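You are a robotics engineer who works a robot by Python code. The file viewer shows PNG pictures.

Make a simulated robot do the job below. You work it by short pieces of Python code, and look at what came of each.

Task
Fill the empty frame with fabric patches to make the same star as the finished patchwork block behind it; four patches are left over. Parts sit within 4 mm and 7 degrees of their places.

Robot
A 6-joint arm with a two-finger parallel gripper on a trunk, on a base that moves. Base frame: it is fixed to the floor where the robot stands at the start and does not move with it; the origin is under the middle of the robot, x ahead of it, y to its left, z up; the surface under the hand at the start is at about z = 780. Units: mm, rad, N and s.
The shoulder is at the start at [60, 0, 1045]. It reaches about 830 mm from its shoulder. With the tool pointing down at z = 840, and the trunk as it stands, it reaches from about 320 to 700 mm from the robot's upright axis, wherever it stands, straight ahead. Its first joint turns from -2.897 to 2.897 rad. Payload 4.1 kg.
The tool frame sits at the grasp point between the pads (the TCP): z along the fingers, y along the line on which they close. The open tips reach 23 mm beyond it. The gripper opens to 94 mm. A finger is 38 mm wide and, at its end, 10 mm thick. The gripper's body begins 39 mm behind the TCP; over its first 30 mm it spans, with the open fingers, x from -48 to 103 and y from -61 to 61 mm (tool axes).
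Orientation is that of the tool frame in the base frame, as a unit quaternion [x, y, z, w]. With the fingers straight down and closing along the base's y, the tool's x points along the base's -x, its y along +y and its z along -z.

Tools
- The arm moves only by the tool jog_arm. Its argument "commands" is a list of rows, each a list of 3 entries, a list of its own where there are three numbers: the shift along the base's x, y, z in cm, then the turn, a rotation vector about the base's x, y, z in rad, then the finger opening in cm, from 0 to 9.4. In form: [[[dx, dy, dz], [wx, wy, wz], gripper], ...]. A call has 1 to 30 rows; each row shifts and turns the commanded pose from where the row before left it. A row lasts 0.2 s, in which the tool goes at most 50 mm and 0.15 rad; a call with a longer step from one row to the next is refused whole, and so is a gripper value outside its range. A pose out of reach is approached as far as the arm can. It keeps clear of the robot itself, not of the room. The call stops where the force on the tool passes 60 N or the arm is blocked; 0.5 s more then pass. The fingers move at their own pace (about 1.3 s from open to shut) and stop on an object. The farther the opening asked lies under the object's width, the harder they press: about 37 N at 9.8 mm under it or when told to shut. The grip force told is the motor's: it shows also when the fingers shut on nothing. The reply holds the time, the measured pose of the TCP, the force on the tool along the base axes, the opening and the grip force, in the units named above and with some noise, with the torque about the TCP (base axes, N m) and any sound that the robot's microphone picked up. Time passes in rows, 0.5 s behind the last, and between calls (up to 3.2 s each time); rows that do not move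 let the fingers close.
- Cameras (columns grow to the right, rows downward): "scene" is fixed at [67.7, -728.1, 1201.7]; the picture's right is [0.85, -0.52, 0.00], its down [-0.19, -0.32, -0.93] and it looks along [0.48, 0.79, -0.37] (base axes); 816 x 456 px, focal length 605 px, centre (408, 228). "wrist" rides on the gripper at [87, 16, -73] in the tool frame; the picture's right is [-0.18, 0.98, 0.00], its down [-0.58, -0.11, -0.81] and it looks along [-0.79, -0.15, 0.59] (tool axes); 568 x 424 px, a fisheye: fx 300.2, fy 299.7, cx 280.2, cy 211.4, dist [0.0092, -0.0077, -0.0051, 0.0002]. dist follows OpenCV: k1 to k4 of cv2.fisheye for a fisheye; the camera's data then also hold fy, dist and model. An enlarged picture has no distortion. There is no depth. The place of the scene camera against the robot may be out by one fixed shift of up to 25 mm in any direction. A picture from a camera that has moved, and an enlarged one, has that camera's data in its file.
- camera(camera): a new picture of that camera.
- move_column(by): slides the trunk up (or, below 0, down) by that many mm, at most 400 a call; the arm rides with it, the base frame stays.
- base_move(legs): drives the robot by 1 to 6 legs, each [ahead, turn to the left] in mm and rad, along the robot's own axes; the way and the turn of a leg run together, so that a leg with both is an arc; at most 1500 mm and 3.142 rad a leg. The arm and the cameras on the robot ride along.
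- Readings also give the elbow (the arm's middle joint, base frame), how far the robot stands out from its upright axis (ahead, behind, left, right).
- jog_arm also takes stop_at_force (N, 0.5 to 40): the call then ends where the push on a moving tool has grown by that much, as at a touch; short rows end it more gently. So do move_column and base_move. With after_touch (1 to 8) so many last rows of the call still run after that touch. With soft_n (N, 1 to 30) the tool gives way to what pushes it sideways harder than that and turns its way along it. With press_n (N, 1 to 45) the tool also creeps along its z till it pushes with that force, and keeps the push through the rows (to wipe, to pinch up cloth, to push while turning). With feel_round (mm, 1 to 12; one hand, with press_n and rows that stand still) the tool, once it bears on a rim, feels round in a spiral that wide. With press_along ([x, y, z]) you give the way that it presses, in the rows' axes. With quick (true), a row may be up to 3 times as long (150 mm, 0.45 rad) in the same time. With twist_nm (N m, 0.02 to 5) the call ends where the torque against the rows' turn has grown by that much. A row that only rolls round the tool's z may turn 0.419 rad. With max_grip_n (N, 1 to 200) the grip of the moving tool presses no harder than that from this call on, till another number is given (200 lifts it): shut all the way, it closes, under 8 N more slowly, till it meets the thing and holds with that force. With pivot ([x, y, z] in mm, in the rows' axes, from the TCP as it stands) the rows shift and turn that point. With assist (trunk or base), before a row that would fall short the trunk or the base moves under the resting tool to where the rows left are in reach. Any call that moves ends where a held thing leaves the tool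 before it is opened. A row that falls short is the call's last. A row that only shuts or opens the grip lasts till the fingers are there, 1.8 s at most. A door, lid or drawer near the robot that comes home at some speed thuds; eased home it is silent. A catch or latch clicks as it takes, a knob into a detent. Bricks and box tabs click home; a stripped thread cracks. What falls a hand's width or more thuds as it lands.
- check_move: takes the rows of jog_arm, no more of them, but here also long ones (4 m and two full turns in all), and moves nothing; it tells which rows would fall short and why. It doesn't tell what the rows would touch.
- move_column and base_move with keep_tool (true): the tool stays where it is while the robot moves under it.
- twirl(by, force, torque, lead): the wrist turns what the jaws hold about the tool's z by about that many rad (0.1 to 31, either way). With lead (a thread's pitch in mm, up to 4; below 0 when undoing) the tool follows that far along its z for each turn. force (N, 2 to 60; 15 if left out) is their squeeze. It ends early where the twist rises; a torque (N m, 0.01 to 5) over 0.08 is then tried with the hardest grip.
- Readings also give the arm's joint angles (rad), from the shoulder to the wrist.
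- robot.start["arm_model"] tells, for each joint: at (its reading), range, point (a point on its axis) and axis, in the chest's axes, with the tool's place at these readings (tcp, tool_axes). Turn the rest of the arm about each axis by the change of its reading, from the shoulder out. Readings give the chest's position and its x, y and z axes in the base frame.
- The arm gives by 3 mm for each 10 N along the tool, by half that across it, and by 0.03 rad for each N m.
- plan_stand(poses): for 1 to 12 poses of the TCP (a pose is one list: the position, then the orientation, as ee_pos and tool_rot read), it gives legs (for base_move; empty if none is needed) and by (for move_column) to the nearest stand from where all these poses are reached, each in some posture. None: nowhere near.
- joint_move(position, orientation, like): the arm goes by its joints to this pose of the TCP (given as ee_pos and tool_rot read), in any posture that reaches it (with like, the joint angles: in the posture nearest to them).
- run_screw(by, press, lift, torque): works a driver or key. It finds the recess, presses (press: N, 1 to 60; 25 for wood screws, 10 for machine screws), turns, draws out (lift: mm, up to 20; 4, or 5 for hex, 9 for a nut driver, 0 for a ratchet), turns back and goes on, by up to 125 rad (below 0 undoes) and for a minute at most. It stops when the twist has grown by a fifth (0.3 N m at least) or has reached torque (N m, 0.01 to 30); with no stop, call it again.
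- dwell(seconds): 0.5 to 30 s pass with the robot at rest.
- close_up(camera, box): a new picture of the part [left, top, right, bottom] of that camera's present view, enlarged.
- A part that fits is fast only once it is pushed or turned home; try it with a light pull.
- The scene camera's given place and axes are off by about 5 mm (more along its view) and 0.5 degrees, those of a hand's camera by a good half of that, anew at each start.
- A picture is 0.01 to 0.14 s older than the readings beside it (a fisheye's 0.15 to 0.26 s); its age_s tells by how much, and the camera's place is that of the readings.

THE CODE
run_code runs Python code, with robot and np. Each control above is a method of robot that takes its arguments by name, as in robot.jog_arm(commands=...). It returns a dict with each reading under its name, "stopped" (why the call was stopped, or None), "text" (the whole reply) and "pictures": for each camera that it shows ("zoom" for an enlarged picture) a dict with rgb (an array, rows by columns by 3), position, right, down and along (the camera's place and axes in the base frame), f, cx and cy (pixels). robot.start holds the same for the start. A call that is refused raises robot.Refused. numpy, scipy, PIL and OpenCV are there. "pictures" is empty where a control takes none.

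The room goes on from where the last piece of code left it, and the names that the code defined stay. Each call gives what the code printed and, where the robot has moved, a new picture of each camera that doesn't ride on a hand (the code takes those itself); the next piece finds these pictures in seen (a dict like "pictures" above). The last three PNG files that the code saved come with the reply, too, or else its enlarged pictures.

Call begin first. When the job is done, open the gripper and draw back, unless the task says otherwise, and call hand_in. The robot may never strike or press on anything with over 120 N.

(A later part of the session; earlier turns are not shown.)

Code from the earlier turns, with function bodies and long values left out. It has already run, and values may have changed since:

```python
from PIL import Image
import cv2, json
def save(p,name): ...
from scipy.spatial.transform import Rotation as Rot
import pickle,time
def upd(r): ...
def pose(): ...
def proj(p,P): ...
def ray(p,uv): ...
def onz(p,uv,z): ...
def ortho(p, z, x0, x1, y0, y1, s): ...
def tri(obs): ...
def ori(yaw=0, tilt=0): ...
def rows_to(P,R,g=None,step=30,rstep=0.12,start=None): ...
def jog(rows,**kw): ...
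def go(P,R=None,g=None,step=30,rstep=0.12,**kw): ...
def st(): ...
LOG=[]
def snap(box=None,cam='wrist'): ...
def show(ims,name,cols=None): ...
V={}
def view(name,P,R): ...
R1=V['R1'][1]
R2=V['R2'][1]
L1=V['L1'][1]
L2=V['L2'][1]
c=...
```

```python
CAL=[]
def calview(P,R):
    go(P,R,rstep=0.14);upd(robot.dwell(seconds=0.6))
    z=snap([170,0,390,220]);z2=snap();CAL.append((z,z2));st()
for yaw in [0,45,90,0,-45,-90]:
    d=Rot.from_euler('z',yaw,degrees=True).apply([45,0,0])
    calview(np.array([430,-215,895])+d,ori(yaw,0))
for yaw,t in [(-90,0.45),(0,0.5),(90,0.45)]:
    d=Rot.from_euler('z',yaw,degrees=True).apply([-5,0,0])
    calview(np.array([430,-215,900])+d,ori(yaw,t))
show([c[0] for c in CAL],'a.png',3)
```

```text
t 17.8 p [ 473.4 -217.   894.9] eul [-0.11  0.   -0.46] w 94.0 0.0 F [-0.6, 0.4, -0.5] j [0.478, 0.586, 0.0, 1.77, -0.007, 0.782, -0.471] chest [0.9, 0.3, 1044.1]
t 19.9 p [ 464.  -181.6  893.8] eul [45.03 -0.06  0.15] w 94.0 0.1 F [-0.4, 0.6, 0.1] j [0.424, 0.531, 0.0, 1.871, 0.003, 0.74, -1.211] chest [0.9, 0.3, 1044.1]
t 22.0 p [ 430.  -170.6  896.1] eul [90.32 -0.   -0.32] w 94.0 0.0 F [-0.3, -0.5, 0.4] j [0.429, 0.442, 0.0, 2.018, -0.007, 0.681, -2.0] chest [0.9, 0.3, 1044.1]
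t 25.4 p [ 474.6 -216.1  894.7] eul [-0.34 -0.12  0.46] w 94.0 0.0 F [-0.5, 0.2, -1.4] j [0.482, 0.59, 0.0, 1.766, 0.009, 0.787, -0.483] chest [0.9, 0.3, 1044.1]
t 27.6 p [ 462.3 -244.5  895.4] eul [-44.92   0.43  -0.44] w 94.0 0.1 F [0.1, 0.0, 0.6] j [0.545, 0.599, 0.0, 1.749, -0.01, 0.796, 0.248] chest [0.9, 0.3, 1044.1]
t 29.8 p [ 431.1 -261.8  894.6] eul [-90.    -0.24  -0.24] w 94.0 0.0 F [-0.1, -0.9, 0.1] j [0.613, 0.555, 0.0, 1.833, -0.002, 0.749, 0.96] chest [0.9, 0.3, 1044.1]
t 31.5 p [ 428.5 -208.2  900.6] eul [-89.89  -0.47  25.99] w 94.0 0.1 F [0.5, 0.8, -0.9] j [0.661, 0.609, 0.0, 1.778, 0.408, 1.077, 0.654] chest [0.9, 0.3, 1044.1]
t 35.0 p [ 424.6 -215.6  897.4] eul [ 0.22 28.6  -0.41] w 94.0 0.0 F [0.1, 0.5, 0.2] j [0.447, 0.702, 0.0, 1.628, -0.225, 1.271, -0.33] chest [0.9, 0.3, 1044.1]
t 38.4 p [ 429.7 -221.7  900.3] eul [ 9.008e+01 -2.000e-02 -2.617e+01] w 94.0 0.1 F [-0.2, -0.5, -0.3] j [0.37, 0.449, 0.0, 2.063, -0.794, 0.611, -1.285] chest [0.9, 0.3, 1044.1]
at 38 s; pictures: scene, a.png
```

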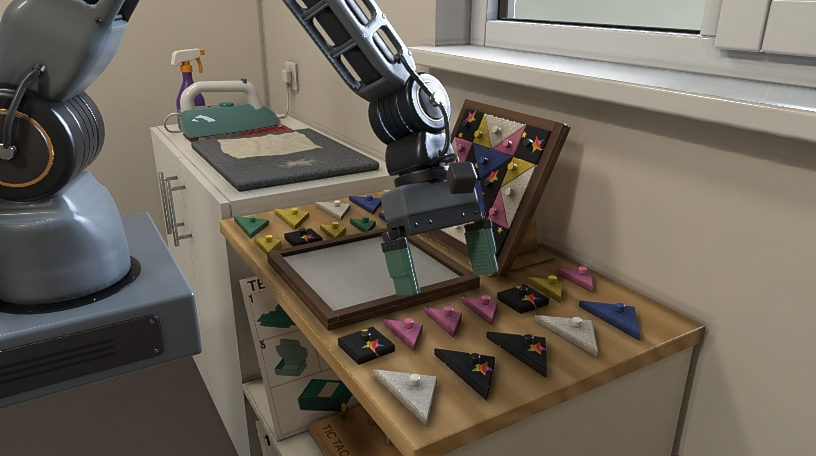

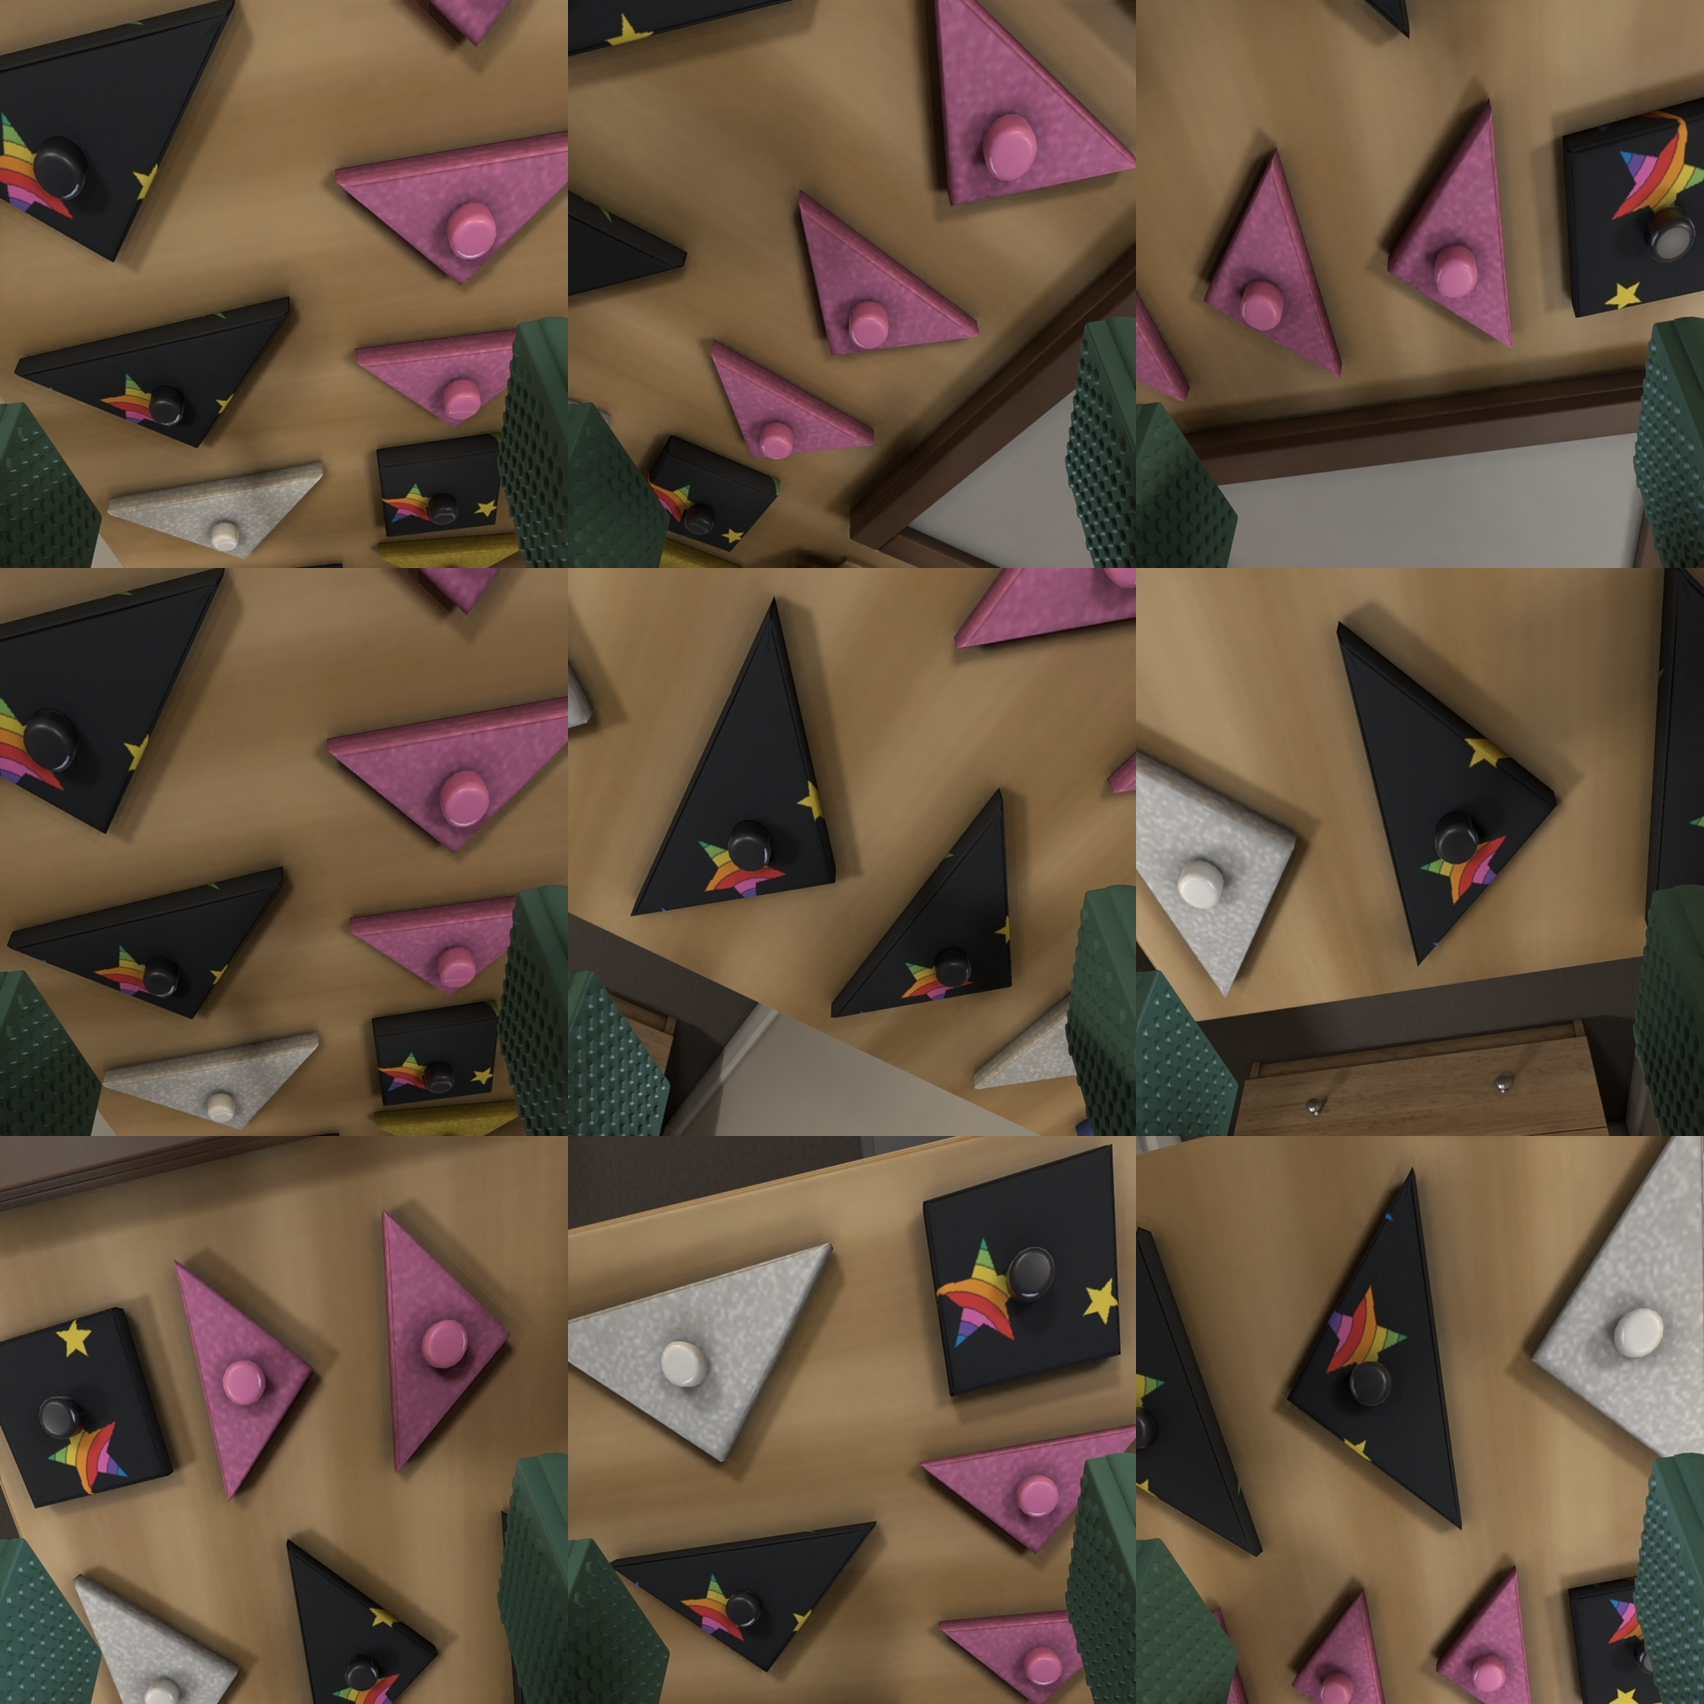

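```python
from scipy.optimize import least_squares
from scipy.ndimage import map_coordinates, gaussian_filter, gaussian_filter1d
from scipy.spatial import ConvexHull
G=dict(zt=778.,th=10.,hb=51.,hs=36.,sq=51.)
MC=np.zeros(6)  # mount correction in camera axes: t, rotvec
def cor(q,mc=None):
    mc=MC if mc is None else mc
    C=np.array([q['right'],q['down'],q['along']]).T
    C=Rot.from_matrix(C).as_matrix()
    o=dict(q);o['position']=q['position']+C@mc[:3];C2=C@Rot.from_rotvec(mc[3:6]).as_matrix()
    o['right'],o['down'],o['along']=C2.T;return o
def poly(kind,g=None):
    g=g or G
    if kind=='Q': s=g['sq']/2;return np.array([[s,s],[-s,s],[-s,-s],[s,-s]])
    h=g['hb'] if kind=='B' else g['hs']
    return np.array([[2*h/3,0],[-h/3,h],[-h/3,-h]])
def r2(a):
    a=np.radians(a);return np.array([[np.cos(a),-np.sin(a)],[np.sin(a),np.cos(a)]])
def prism(kind,xya,zb,g=None):
    g=g or G;v=poly(kind,g)@r2(xya[2]).T+np.array(xya[:2])
    return np.r_[np.c_[v,np.full(len(v),zb+g['th'])],np.c_[v,np.full(len(v),zb)]]
def feat(q):
    if 'feat' not in q:
        im=q['rgb'].astype(np.float32)+6
        L=np.log(im);m=L.mean(2,keepdims=True)
        q['feat']=gaussian_filter(np.dstack([2.0*(L-m),m]),(0.7,0.7,0))
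    return q['feat']
def edge_find(q,pts,nrm,R):
    F=feat(q);s=np.arange(-R-2,R+2.01,0.5);tan=np.c_[-nrm[:,1],nrm[:,0]]
    prof=0
    for t in (-2,0,2):
        uv=pts[:,None]+s[None,:,None]*nrm[:,None]+t*tan[:,None]
        prof=prof+np.stack([map_coordinates(F[...,c],[uv[...,1],uv[...,0]],order=1,mode='nearest') for c in range(4)],-1)/3
    g=np.linalg.norm(gaussian_filter1d(prof,1.5,axis=1,order=1),axis=2)*2
    w=g*np.exp(-0.5*(s/(R*0.9))**2);w[:,:4]=0;w[:,-4:]=0
    i=np.clip(w.argmax(1),1,len(s)-2);k=np.arange(len(pts))
    a,b,c=g[k,i-1],g[k,i],g[k,i+1];den=a-2*b+c
    off=np.where(den<-1e-9,0.5*(a-c)/np.where(den<-1e-9,den,-1),9)
    ok=(np.abs(off)<=1)&(b>0.03)
    return pts+nrm*(s[i]+0.5*np.clip(off,-1,1))[:,None],ok,b
# hand mask: ray tests against boxes in the nominal tool frame, done by colour/position instead
def handmask(q):
    if 'hm' not in q:
        im=q['rgb'].astype(float);g=(im[...,1]>im[...,0]*1.25+2)&(im[...,1]>im[...,2]*1.02)
        g=cv2.morphologyEx(g.astype(np.uint8),cv2.MORPH_OPEN,np.ones((5,5),np.uint8))
        n,lab,stt,_=cv2.connectedComponentsWithStats(g);m=np.zeros_like(g)
        for i in range(1,n):
            if stt[i,4]>1500:m[lab==i]=1
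        q['hm']=cv2.dilate(m,np.ones((15,15),np.uint8))>0
    return q['hm']
def sil_obs(q,qc,Vx,R,n=14,extra=None):
    uv=proj(qc,Vx);H,W=q['rgb'].shape[:2]
    if ((Vx-qc['position'])@qc['along']).min()<10:return []
    hv=ConvexHull(uv).vertices;m=len(Vx)//2;out=[];hm=handmask(q)
    for a,b in zip(hv,np.roll(hv,-1)):
        if a%m==b%m:continue
        t=np.linspace(0.1,0.9,n);pts=uv[a]+t[:,None]*(uv[b]-uv[a]);d=uv[b]-uv[a];d/=np.linalg.norm(d)
        ok=(pts[:,0]>R+3)&(pts[:,0]<W-R-4)&(pts[:,1]>R+3)&(pts[:,1]<H-R-4)
        if extra is not None: ok&=extra(Vx[a]+t[:,None]*(Vx[b]-Vx[a]),a,b)
        pts=pts[ok]
        if len(pts)==0:continue
        pts=pts[~hm[pts[:,1].astype(int),pts[:,0].astype(int)]]
        if len(pts)==0:continue
        e,ok,_=edge_find(q,pts,np.tile([d[1],-d[0]],(len(pts),1)),R)
        if ok.any():out.append((a,b,e[ok]))
    return out
def sil_res(qc,Vx,obs):
    uv=proj(qc,Vx);res=[]
    for a,b,e in obs:
        d=uv[b]-uv[a];d/=np.linalg.norm(d);res.append((e-uv[a])@np.array([d[1],-d[0]]))
    return np.concatenate(res) if res else np.zeros(0)
def draw(im,qc,Vx,col=(0,255,255),obs=None):
    uv=proj(qc,Vx);m=len(Vx)//2
    P=np.round(uv*16).astype(np.int32)
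    cv2.polylines(im,[P[:m]],True,col,1,cv2.LINE_AA,4)
    cv2.polylines(im,[P[ConvexHull(uv).vertices]],True,col,1,cv2.LINE_AA,4)
    for a,b,e in obs or []:
        for x in e:cv2.circle(im,(int(round(x[0])),int(round(x[1]))),1,(255,0,0),-1)
PC={'W1':['B',358,-271,3],'K1':['B',437,-270,0],'K2':['B',516,-270,3],'W2':['B',595,-270,5],'B1':['B',675,-270,0],
'Q1':['Q',359,-165,4],'P1':['S',418,-165,0],'P2':['S',478,-165,0],'P3':['S',538,-165,0],'Q2':['Q',599,-169,0],'Y1':['S',658,-165,0],'P4':['S',718,-165,0],
'Y2':['S',358,192,0],'Q3':['Q',418,192,0],'Y3':['S',478,192,0],'gs':['S',538,192,0],'bs':['S',598,192,-1],'Q4':['Q',658,192,2],'Y4':['S',718,192,0],
'gb':['B',358,295,0],'yb':['B',437,295,0],'W3':['B',516,295,4],'B2':['B',595,295,1],'W4':['B',675,295,0]}
ims=[]
for z,_ in CAL:
    im=z['rgb'].copy()
    for k in ['W1','K1','K2','W2','Q1','P1','P2','P3','Q2']:
        draw(im,cor(z),prism(PC[k][0],PC[k][1:],G['zt']))
    ims.append(im)
show(ims,'a.png',3)
```

```text
at 38 s; pictures: a.png
```

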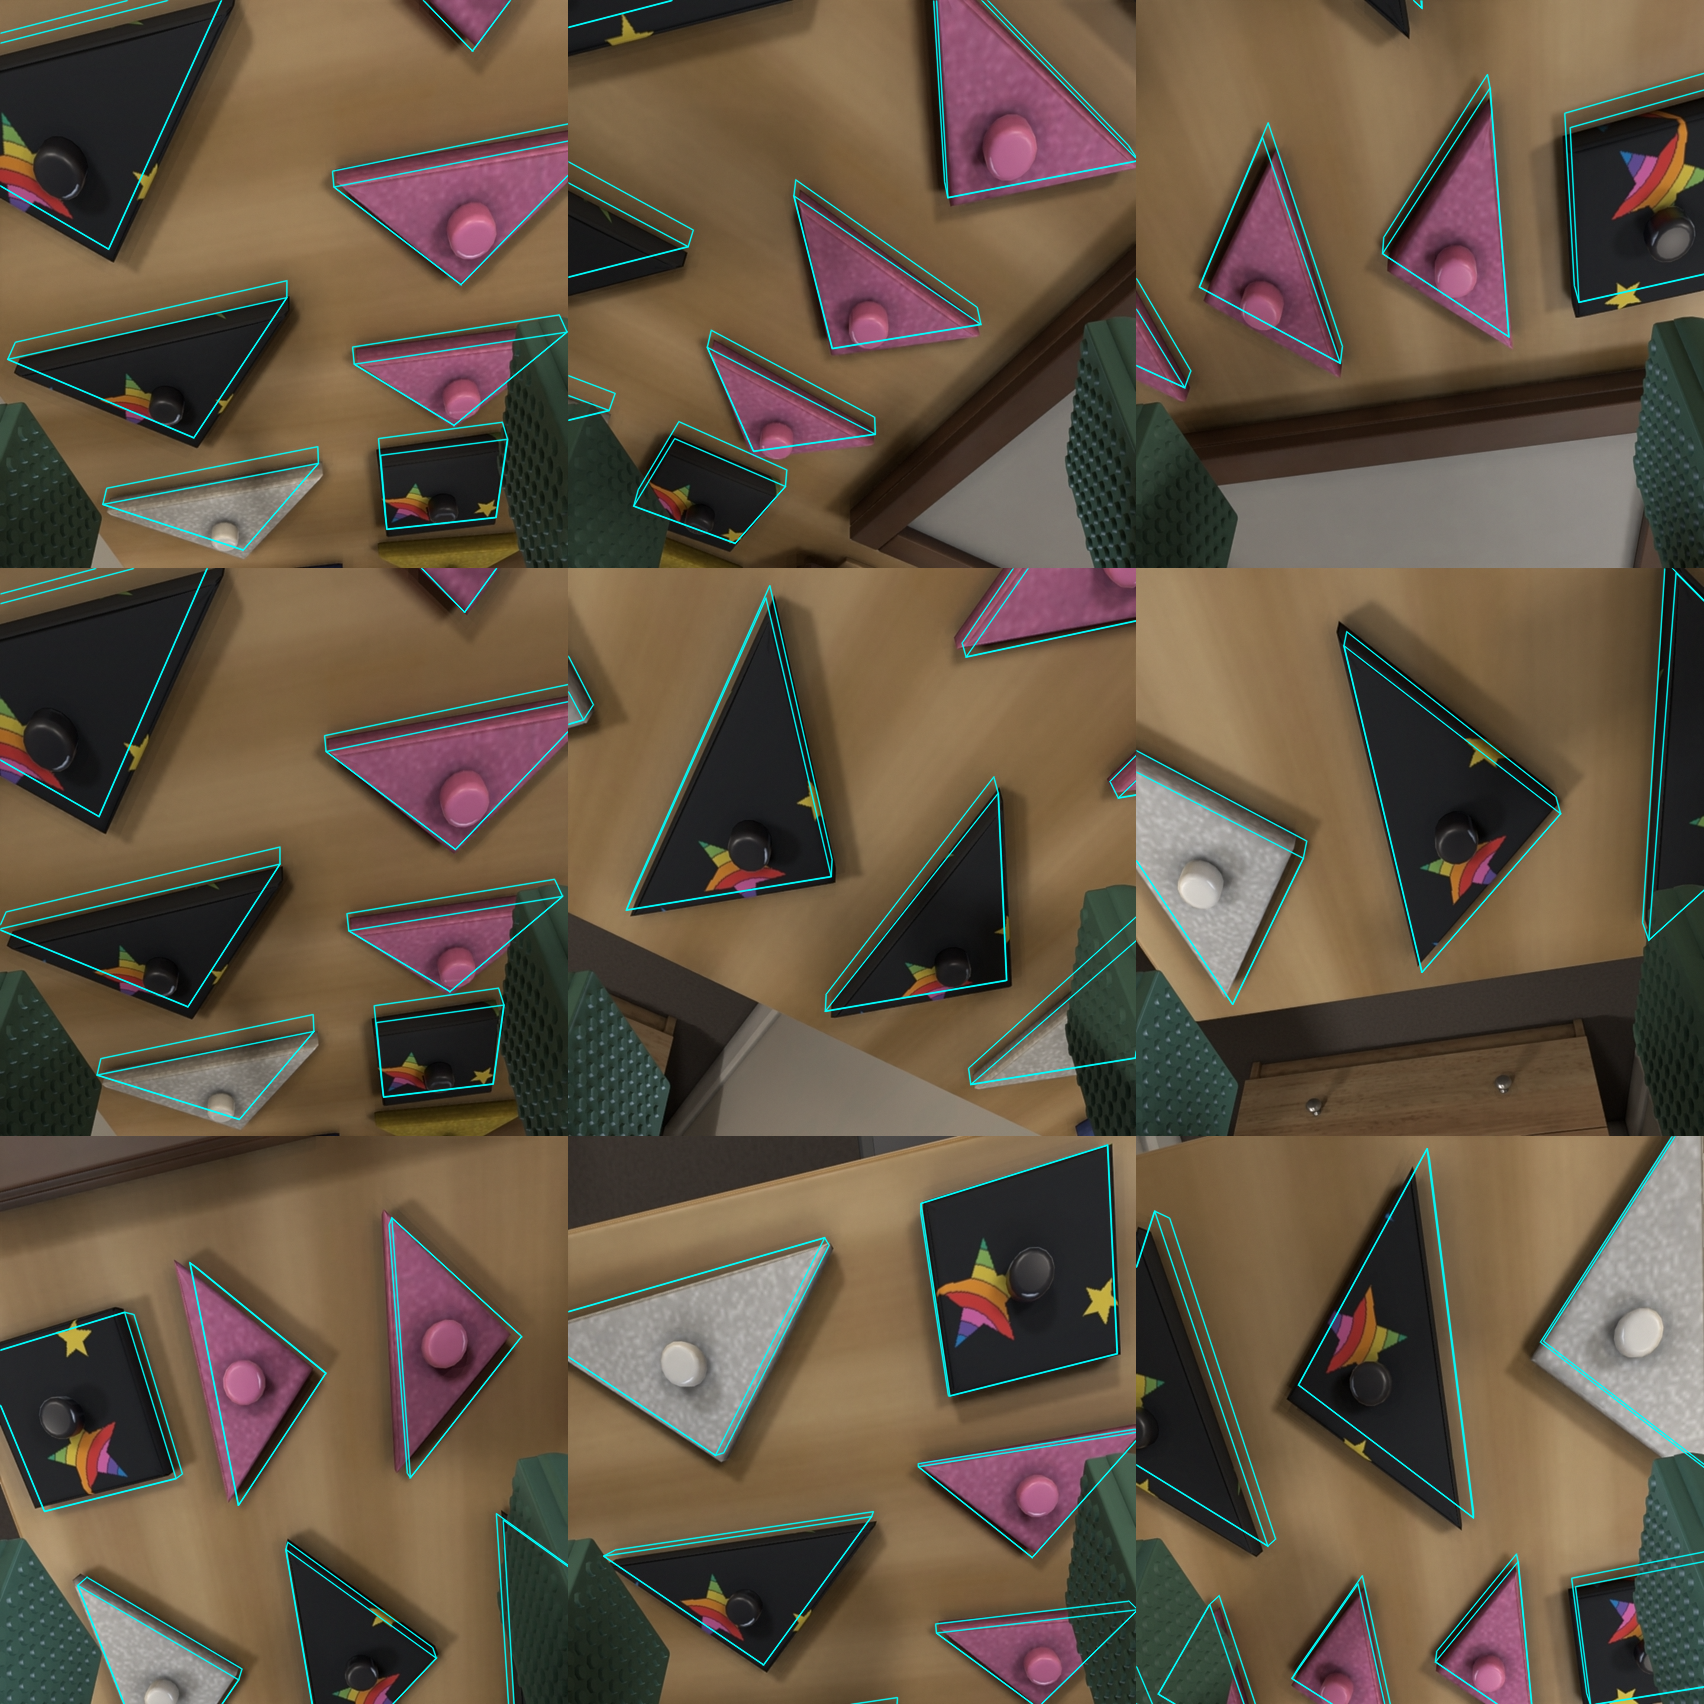

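```python
def bundle(views,keys,Rs=(20,14,8,5,4),fitmc=True):
    global MC
    gk=['zt','th','hb','hs','sq']
    for R in Rs:
        O=[]
        for vi,q in enumerate(views):
            qc=cor(q)
            for k in keys:
                o=sil_obs(q,qc,prism(PC[k][0],PC[k][1:],G['zt']),R)
                if o:O.append((vi,k,o))
        x0=np.r_[MC,[G[k] for k in gk],np.ravel([PC[k][1:] for k in keys])]
        def f(x,split=False):
            g=dict(zip(gk,x[6:11]));qs=[cor(q,x[:6]) for q in views]
            Vs={k:prism(PC[k][0],x[11+3*i:14+3*i],g['zt'],g) for i,k in enumerate(keys)}
            rs=[sil_res(qs[vi],Vs[k],o) for vi,k,o in O]
            if split:return rs
            return np.r_[np.concatenate(rs),x[:3]/3,x[3:6]/0.006,(x[11:]-x0[11:])*0.02]
        s=least_squares(f,x0,loss='soft_l1' if R>8 else 'cauchy',f_scale=1.0,x_scale=np.r_[1,1,1,.005,.005,.005,np.ones(len(x0)-6)],max_nfev=25)
        x=s.x;MC=x[:6].copy();G.update(zip(gk,map(float,x[6:11])))
        for i,k in enumerate(keys):PC[k][1:]=list(map(float,x[11+3*i:14+3*i]))
        rs=f(x,True);print(R,np.round(MC,4),{k:round(v,2) for k,v in G.items()},'med',np.median(np.abs(np.concatenate(rs))).round(2))
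    print([np.round(np.median(np.abs(np.concatenate([r for r,o in zip(rs,O) if o[0]==vi]))),2) for vi in range(len(views))])
    return O
keys=['W1','K1','K2','W2','Q1','P1','P2','P3','Q2']
t=time.time();O=bundle([c[0] for c in CAL]+[R1,R2],keys);print(time.time()-t)
for k in keys:print(k,np.round(PC[k][1:],2))
ims=[]
for vi,(z,_) in enumerate(CAL):
    im=z['rgb'].copy()
    for v,k,o in O:
        if v==vi:draw(im,cor(z),prism(PC[k][0],PC[k][1:],G['zt']),obs=o)
    ims.append(im)
show(ims,'a.png',3)
```

```text
20 [ 1.1891e+00 -3.9910e-01 -2.1343e+00 -1.7000e-03  2.1000e-03  3.4000e-03] {'zt': 782.26, 'th': 8.83, 'hb': 50.68, 'hs': 35.83, 'sq': 50.93} med 0.66
14 [ 1.2404e+00 -1.9090e-01 -2.1239e+00 -1.1000e-03  1.8000e-03  3.1000e-03] {'zt': 782.53, 'th': 9.03, 'hb': 50.67, 'hs': 35.71, 'sq': 50.95} med 0.63
8 [ 1.1691e+00 -4.4250e-01 -2.0348e+00 -2.1000e-03  1.8000e-03  3.7000e-03] {'zt': 782.54, 'th': 8.91, 'hb': 50.79, 'hs': 35.7, 'sq': 50.98} med 0.53
5 [ 1.1101e+00 -5.2380e-01 -1.9010e+00 -2.3000e-03  1.9000e-03  4.0000e-03] {'zt': 782.51, 'th': 8.95, 'hb': 50.75, 'hs': 35.68, 'sq': 50.94} med 0.51
4 [ 1.2323e+00 -5.9130e-01 -1.8328e+00 -2.5000e-03  1.4000e-03  4.0000e-03] {'zt': 782.39, 'th': 9.03, 'hb': 50.73, 'hs': 35.67, 'sq': 50.92} med 0.49
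[np.float64(0.77), np.float64(0.71), np.float64(2.42), np.float64(0.71), np.float64(0.26), np.float64(2.35), np.float64(0.24), np.float64(0.4), np.float64(0.31), np.float64(0.49), np.float64(0.5)]
11.15616774559021
W1 [ 359.77 -267.17    3.45]
K1 [ 4.3934e+02 -2.6732e+02 -8.0000e-02]
K2 [ 519.06 -267.87    3.33]
W2 [ 599.62 -267.86    3.6 ]
Q1 [ 359.06 -162.45    3.75]
P1 [ 416.46 -162.76    0.84]
P2 [ 476.75 -162.65   -1.9 ]
P3 [ 537.44 -162.73   -2.17]
Q2 [ 601.25 -168.22    0.94]
at 38 s; pictures: a.png
```

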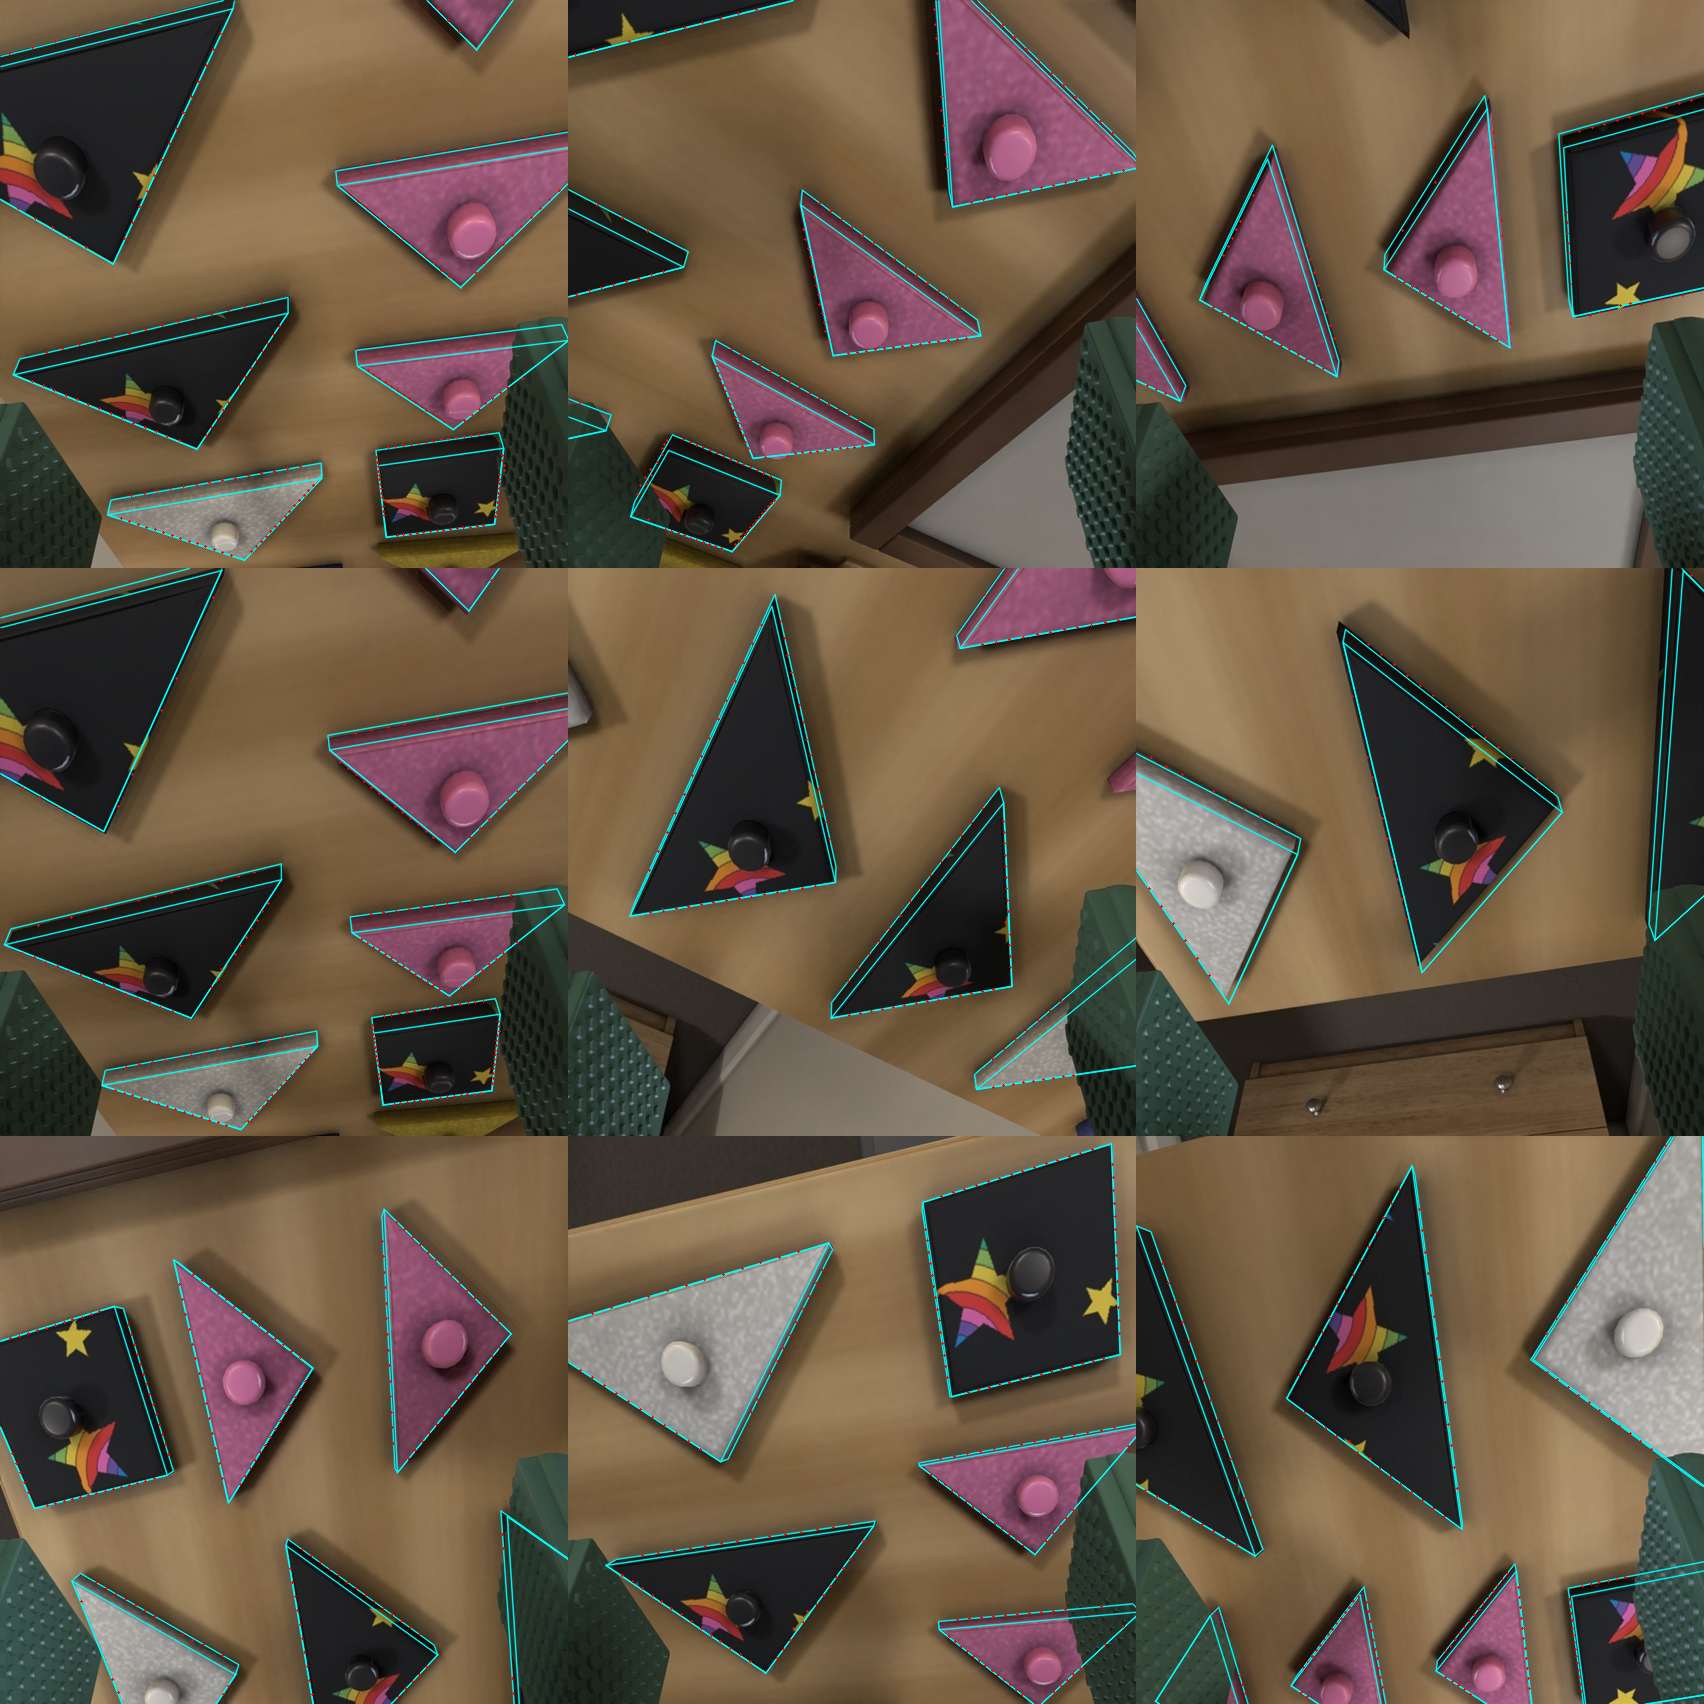

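```python
views=[c[0] for c in CAL]+[R1,R2]
def camfromtcp(q,t,rv):
    P,R=q['tcp'];o=dict(q);o['position']=P+R.apply(t);o['right'],o['down'],o['along']=(R*Rot.from_rotvec(rv)).as_matrix().T;return o
for q in views:
    P,R=q['tcp'];C=np.array([q['right'],q['down'],q['along']]).T
    print(np.round(R.inv().apply(q['position']-P),2),np.round((R.inv()*Rot.from_matrix(C)).as_rotvec(),4))
import copy
bak=(MC.copy(),dict(G),copy.deepcopy(PC))
alt=[camfromtcp(q,[86.5,16,-73],[-0.678,-0.815,1.611]) for q in views]
O2=bundle(alt,keys,Rs=(10,8,5,4))
```

```text
[ 85.44  17.14 -73.84] [-0.6808 -0.8164  1.6107]
[ 86.7   15.47 -74.61] [-0.6775 -0.8165  1.6119]
[ 86.02  16.99 -73.71] [-0.6789 -0.8169  1.613 ]
[ 84.86  17.17 -72.73] [-0.6769 -0.818   1.6076]
[ 85.53  16.59 -72.79] [-0.678  -0.8136  1.6111]
[ 89.2   16.   -70.61] [-0.6762 -0.8168  1.6119]
[ 86.88  17.58 -73.63] [-0.6768 -0.8158  1.6113]
[ 87.    16.07 -74.65] [-0.6774 -0.8177  1.6111]
[ 86.85  16.4  -74.09] [-0.6802 -0.8158  1.612 ]
[ 86.47  15.07 -73.32] [-0.679  -0.815   1.6089]
[ 86.18  17.02 -73.42] [-0.6786 -0.8139  1.6132]
10 [ 2.5944e+00 -8.6570e-01 -2.2606e+00 -2.5000e-03 -1.6000e-03  2.1000e-03] {'zt': 779.81, 'th': 9.61, 'hb': 50.95, 'hs': 35.81, 'sq': 51.23} med 0.77
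8 [ 2.8229e+00 -9.2720e-01 -2.1570e+00 -2.9000e-03 -1.0000e-03 -6.0000e-04] {'zt': 780.09, 'th': 9.39, 'hb': 51.12, 'hs': 35.82, 'sq': 51.11} med 0.65
5 [ 2.8258e+00 -1.0882e+00 -2.1522e+00 -3.4000e-03 -1.0000e-03 -6.0000e-04] {'zt': 780.07, 'th': 9.3, 'hb': 51.15, 'hs': 35.85, 'sq': 51.11} med 0.56
4 [ 2.8124e+00 -1.0681e+00 -2.1399e+00 -3.4000e-03 -8.0000e-04 -8.0000e-04] {'zt': 780.18, 'th': 9.26, 'hb': 51.15, 'hs': 35.83, 'sq': 51.09} med 0.5
[np.float64(2.14), np.float64(0.54), np.float64(0.24), np.float64(0.42), np.float64(0.16), np.float64(0.61), np.float64(0.33), np.float64(0.89), np.float64(0.61), np.float64(0.38), np.float64(0.58)]
at 38 s; pictures: none, as the robot has not moved
```

```python
def setpose(q,d):
    o=dict(q);C=np.array([q['right'],q['down'],q['along']]).T
    o['position']=q['position']+d[:3];o['right'],o['down'],o['along']=(Rot.from_rotvec(d[3:6]).as_matrix()@C).T;return o
def avgcam(q):
    a=camfromtcp(q,[86.5,16.4,-73.4],[-0.678,-0.816,1.611]);o=dict(q)
    for k in['position','right','down','along']:o[k]=(a[k]+q[k])/2
    return o
av=[avgcam(q) for q in views];D=np.zeros((len(av),6));gk=['zt','th','hb','hs','sq']
for R in (8,5,4):
    O=[]
    for vi,q in enumerate(av):
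        qc=setpose(cor(q),D[vi])
        for k in keys:
            o=sil_obs(q,qc,prism(PC[k][0],PC[k][1:],G['zt']),R)
            if o:O.append((vi,k,o))
    n0=11+3*len(keys)
    x0=np.r_[MC,[G[k] for k in gk],np.ravel([PC[k][1:] for k in keys]),D.ravel()]
    def f(x,split=False):
        g=dict(zip(gk,x[6:11]));d=x[n0:].reshape(-1,6);qs=[setpose(cor(q,x[:6]),d[i]) for i,q in enumerate(av)]
        Vs={k:prism(PC[k][0],x[11+3*i:14+3*i],g['zt'],g) for i,k in enumerate(keys)}
        rs=[sil_res(qs[vi],Vs[k],o) for vi,k,o in O]
        if split:return rs
        r=np.concatenate(rs);r=np.sign(r)*np.sqrt(np.log1p((r/0.6)**2))*0.6
        return np.r_[r,x[:3]/3,x[3:6]/0.006,(d[:,:3]/0.6).ravel(),(d[:,3:]/0.0015).ravel()]
    s=least_squares(f,x0,x_scale='jac',max_nfev=15)
    x=s.x;MC=x[:6].copy();G.update(zip(gk,map(float,x[6:11])));D=x[n0:].reshape(-1,6)
    for i,k in enumerate(keys):PC[k][1:]=list(map(float,x[11+3*i:14+3*i]))
    rs=f(x,True);print(R,np.round(MC,4),{k:round(v,2) for k,v in G.items()},'med',np.median(np.abs(np.concatenate(rs))).round(2))
np.set_printoptions(suppress=True,linewidth=160)
AM=robot.start['arm_model']
def fk(j):
    P=np.array(AM['tcp'],float);R=Rot.from_matrix(np.array(AM['tool_axes']).T)
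    for i in range(6,-1,-1):
        a=np.array(AM['axis'][i]);
        if np.linalg.norm(a)==0:continue
        r=Rot.from_rotvec(a/np.linalg.norm(a)*(j[i]-AM['at'][i]));c=np.array(AM['point'][i]);P=c+r.apply(P-c);R=r*R
    return P+np.array([0.9,0.3,1044.1]),R
J=[[0.478,0.586,0.0,1.77,-0.007,0.782,-0.471],[0.424,0.531,0.0,1.871,0.003,0.74,-1.211],[0.429,0.442,0.0,2.018,-0.007,0.681,-2.0],[0.482,0.59,0.0,1.766,0.009,0.787,-0.483],[0.545,0.599,0.0,1.749,-0.01,0.796,0.248],[0.613,0.555,0.0,1.833,-0.002,0.749,0.96],[0.661,0.609,0.0,1.778,0.408,1.077,0.654],[0.447,0.702,0.0,1.628,-0.225,1.271,-0.33],[0.37,0.449,0.0,2.063,-0.794,0.611,-1.285],[0.422,0.527,0.0,1.644,-0.195,1.438,-0.351],[0.375,0.709,0.0,1.29,-0.106,1.428,-0.342]]
for i,q in enumerate(views):
    tp=av[i]['position']+D[i,:3];P,R=fk(J[i])
    print(i,'cam-true',np.round(q['position']-tp,2),'tcp-true',np.round(2*av[i]['position']-q['position']-tp,2),'fk-tcp',np.round(P-q['tcp'][0],2),'rot',np.round(D[i,3:]*1e3,1))
```

```text
8 [ 2.0370e+00 -1.0295e+00 -1.4361e+00 -1.4000e-03 -1.8000e-03  3.5000e-03] {'zt': 781.56, 'th': 8.91, 'hb': 50.71, 'hs': 35.75, 'sq': 50.91} med 0.11
5 [ 2.0573e+00 -9.7160e-01 -1.4303e+00 -1.2000e-03 -1.9000e-03  3.5000e-03] {'zt': 781.59, 'th': 8.88, 'hb': 50.73, 'hs': 35.76, 'sq': 50.93} med 0.1
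4 [ 2.0469e+00 -9.8880e-01 -1.4502e+00 -1.3000e-03 -1.9000e-03  3.6000e-03] {'zt': 781.58, 'th': 8.89, 'hb': 50.74, 'hs': 35.77, 'sq': 50.92} med 0.1
0 cam-true [-0.16  0.24 -0.02] tcp-true [-1.22 -0.5  -0.46] fk-tcp [ 2.12  1.55 -0.24] rot [ 0.2  0.1 -0.4]
1 cam-true [ 0.25 -0.39  0.68] tcp-true [-0.26  0.41 -0.52] fk-tcp [ 0.96 -0.05 -0.26] rot [-0.3  0.2  0.8]
2 cam-true [-0.68  0.4   0.55] tcp-true [-0.09 -0.07  0.23] fk-tcp [ 0.57  0.99 -1.06] rot [-0.4 -0.  -0.2]
3 cam-true [ 1.16  0.34 -0.39] tcp-true [-0.48 -0.42  0.26] fk-tcp [ 1.05  0.73 -0.86] rot [-0.2  1.1  0.2]
4 cam-true [ 0.35 -0.16  0.15] tcp-true [-0.47  0.4   0.76] fk-tcp [ 0.83 -0.49 -1.28] rot [ 0.4  0.4 -0.3]
5 cam-true [-0.34  1.22 -1.66] tcp-true [ 0.05 -1.47  1.14] fk-tcp [ 0.29  1.26 -2.11] rot [-0.3 -0.4 -0.1]
6 cam-true [0.66 0.24 0.32] tcp-true [-0.51 -0.   -0.07] fk-tcp [ 0.93  0.25 -0.86] rot [-0.4 -0.1 -0.1]
7 cam-true [-0.02  0.33  0.4 ] tcp-true [-0.19  0.65 -0.94] fk-tcp [ 1.48 -0.96  0.53] rot [-0.9 -0.5  0.1]
8 cam-true [ 0.4  -0.23  0.51] tcp-true [ 0.4  -0.22 -0.27] fk-tcp [ 0.02  1.33 -0.73] rot [0.3 0.6 0.4]
9 cam-true [ 0.05 -0.86  0.09] tcp-true [0.06 0.47 0.18] fk-tcp [ 0.56  0.1  -0.72] rot [ 0.  -1.   0.3]
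10 cam-true [ 0.67  0.12 -0.5 ] tcp-true [ 0.36 -0.51 -0.42] fk-tcp [ 0.52  1.2  -0.09] rot [-0.  -0.1 -0.8]
at 38 s; pictures: none, as the robot has not moved
```

```python
TV=[setpose(cor(q),D[i]) for i,q in enumerate(av)]
def knob(kind,xya,zb,off,rad,h):
    c=np.array(xya[:2])+r2(xya[2])@[off,0];a=np.linspace(0,2*np.pi,24,endpoint=False)
    v=c+rad*np.c_[np.cos(a),np.sin(a)]
    return np.r_[np.c_[v,np.full(24,zb+h)],np.c_[v,np.full(24,zb+G['th'])]]
def crop(q,P,half=70,k=3):
    u=proj(q,P)[0];o=dict(q);M=np.array([[k,0,-k*(u[0]-half)],[0,k,-k*(u[1]-half)]],float)
    o['rgb']=cv2.warpAffine(q['rgb'],M,(2*half*k,2*half*k),flags=cv2.INTER_CUBIC);o['f']=q['f']*k;o['cx']=q['cx']*k+M[0,2];o['cy']=q['cy']*k+M[1,2];o.pop('feat',0);o.pop('hm',0);return o
ims=[]
for vi,k in [(0,'P2'),(0,'P3'),(2,'P2'),(6,'P2'),(0,'W2'),(7,'W1'),(8,'W1'),(5,'W1'),(0,'Q2'),(7,'Q1'),(2,'Q1'),(4,'K1')]:
    c=crop(TV[vi],[*PC[k][1:3],797],50);im=c['rgb']
    draw(im,c,knob(PC[k][0],PC[k][1:],G['zt'],0,6,19));ims.append(im)
show(ims,'a.png',4)
```

```text
at 38 s; pictures: a.png
```

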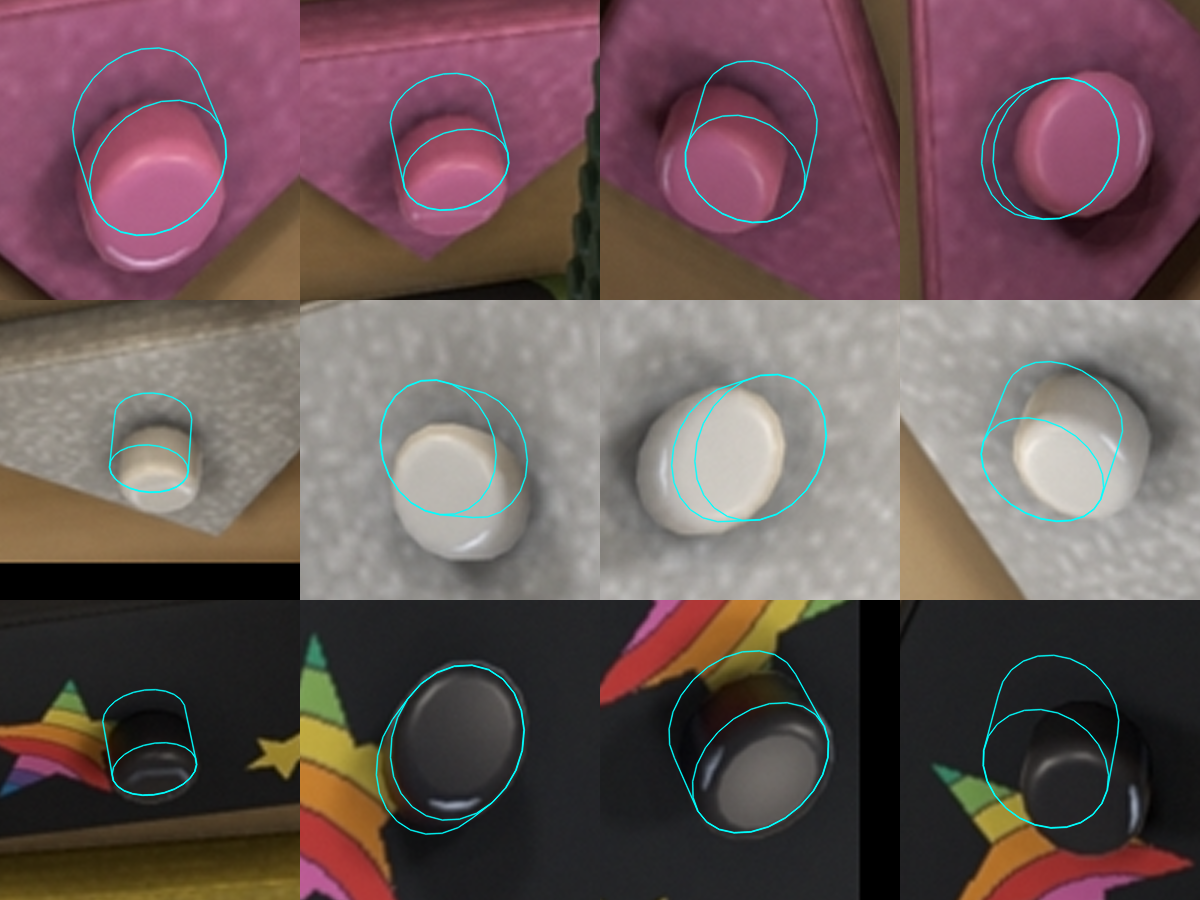

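```python
def koff(kind): return 0 if kind=='Q' else (G['hb'] if kind=='B' else G['hs'])*(np.sqrt(2)-1-1/3)
ims=[]
for vi,k in [(0,'P2'),(0,'P3'),(2,'P2'),(6,'P2'),(0,'W2'),(7,'W1'),(8,'W1'),(5,'W1'),(0,'Q2'),(7,'Q1'),(2,'Q1'),(4,'K1')]:
    c=crop(TV[vi],[*PC[k][1:3],797],50);im=c['rgb']
    draw(im,c,knob(PC[k][0],PC[k][1:],G['zt']+2.5,koff(PC[k][0]),6,17.5));ims.append(im)
show(ims,'a.png',4)
# thickness from print: compare ortho pictures of K1 star at several heights
from itertools import combinations
for key,c,vs in [('Q1',(364,-178),[2,6,7]),('K1',(446,-282),[0,4,5,8])]:
    out=[]
    for z in np.arange(789,795,0.5):
        os_=[ortho(TV[v],z,c[0]-10,c[0]+10,c[1]-6,c[1]+6,6).astype(float) for v in vs]
        os_=[(o-o.mean())/o.std() for o in os_]
        out.append(round(np.mean([(a*b).mean() for a,b in combinations(os_,2)]),3))
    print(key,list(zip(np.arange(789,795,0.5).tolist(),map(float,out))))
```

```text
Q1 [(789.0, 0.807), (789.5, 0.835), (790.0, 0.865), (790.5, 0.895), (791.0, 0.927), (791.5, 0.958), (792.0, 0.984), (792.5, 0.998), (793.0, 0.992), (793.5, 0.97), (794.0, 0.939), (794.5, 0.904)]
K1 [(789.0, 0.645), (789.5, 0.669), (790.0, 0.693), (790.5, 0.72), (791.0, 0.748), (791.5, 0.779), (792.0, 0.808), (792.5, 0.827), (793.0, 0.831), (793.5, 0.82), (794.0, 0.8), (794.5, 0.777)]
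at 38 s; pictures: a.png
```

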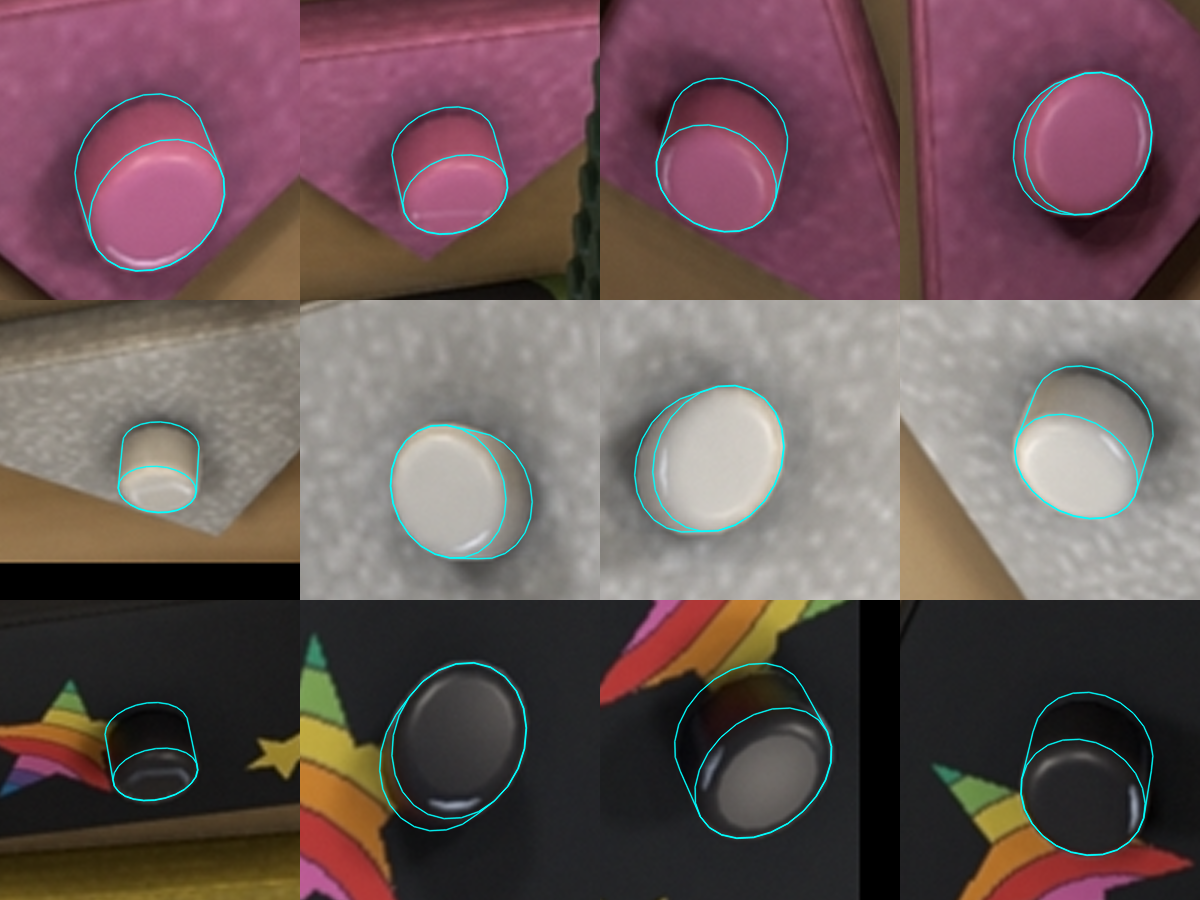

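```python
CAL=[]
def fview(P,R,box=[130,0,430,250]):
    go(P,R,rstep=0.14);upd(robot.dwell(seconds=0.6))
    z=snap(box);CAL.append(z);st();return z
go([430,-200,950],ori(90,0.3))
fview([440,-20,960],ori(90,0.35))
fview([420,10,980],ori(0,0.4))
fview([440,50,960],ori(-90,0.35))
fview([410,110,930],ori(0,0.4))
fview([500,110,930],ori(0,0.2))
fview([500,-80,930],ori(0,0.2))
fview([410,-80,930],ori(0,0.4))
show(CAL,'a.png',3)
```

```text
t 41.5 p [440.4 -20.9 961.8] eul [ 89.67  -0.02 -20.12] w 94.0 0.0 F [1.4, 1.1, -0.7] j [-0.103, 0.26, 0.0, 2.082, -0.452, 0.888, -1.157] chest [0.9, 0.4, 1044.1]
t 44.9 p [419.    8.6 979.4] eul [ 0.   22.84 -0.  ] w 94.0 0.0 F [0.0, 0.0, 0.6] j [-0.023, 0.358, 0.0, 1.89, 0.01, 1.293, 0.019] chest [0.9, 0.4, 1044.1]
t 48.3 p [442.8  52.5 959.2] eul [-90.19   0.13  20.2 ] w 94.0 0.1 F [0.4, 0.2, 0.8] j [0.026, 0.267, 0.0, 2.082, 0.471, 0.864, 1.223] chest [0.9, 0.4, 1044.1]
t 51.6 p [408.1 108.4 930.4] eul [ 0.   22.84 -0.  ] w 94.0 0.1 F [0.2, 0.2, 0.6] j [-0.253, 0.457, 0.0, 1.909, 0.106, 1.164, 0.194] chest [0.9, 0.4, 1044.1]
t 53.4 p [500.6 110.  929.3] eul [ 0.09 11.59  0.22] w 94.0 0.1 F [0.1, -0.1, 0.5] j [-0.227, 0.588, 0.0, 1.655, 0.054, 1.094, 0.195] chest [0.9, 0.4, 1044.1]
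t 55.8 p [500.4 -79.7 931.9] eul [ 0.09 11.59  0.22] w 94.0 0.1 F [-0.8, -0.2, 0.2] j [0.169, 0.564, 0.0, 1.688, -0.033, 1.089, -0.152] chest [0.9, 0.3, 1044.1]
t 57.5 p [410.3 -80.9 928.9] eul [ 0.05 22.6  -0.24] w 94.0 0.0 F [0.5, -0.1, 0.8] j [0.187, 0.443, 0.0, 1.937, -0.086, 1.152, -0.138] chest [0.9, 0.3, 1044.1]
at 58 s; pictures: scene, a.png
```

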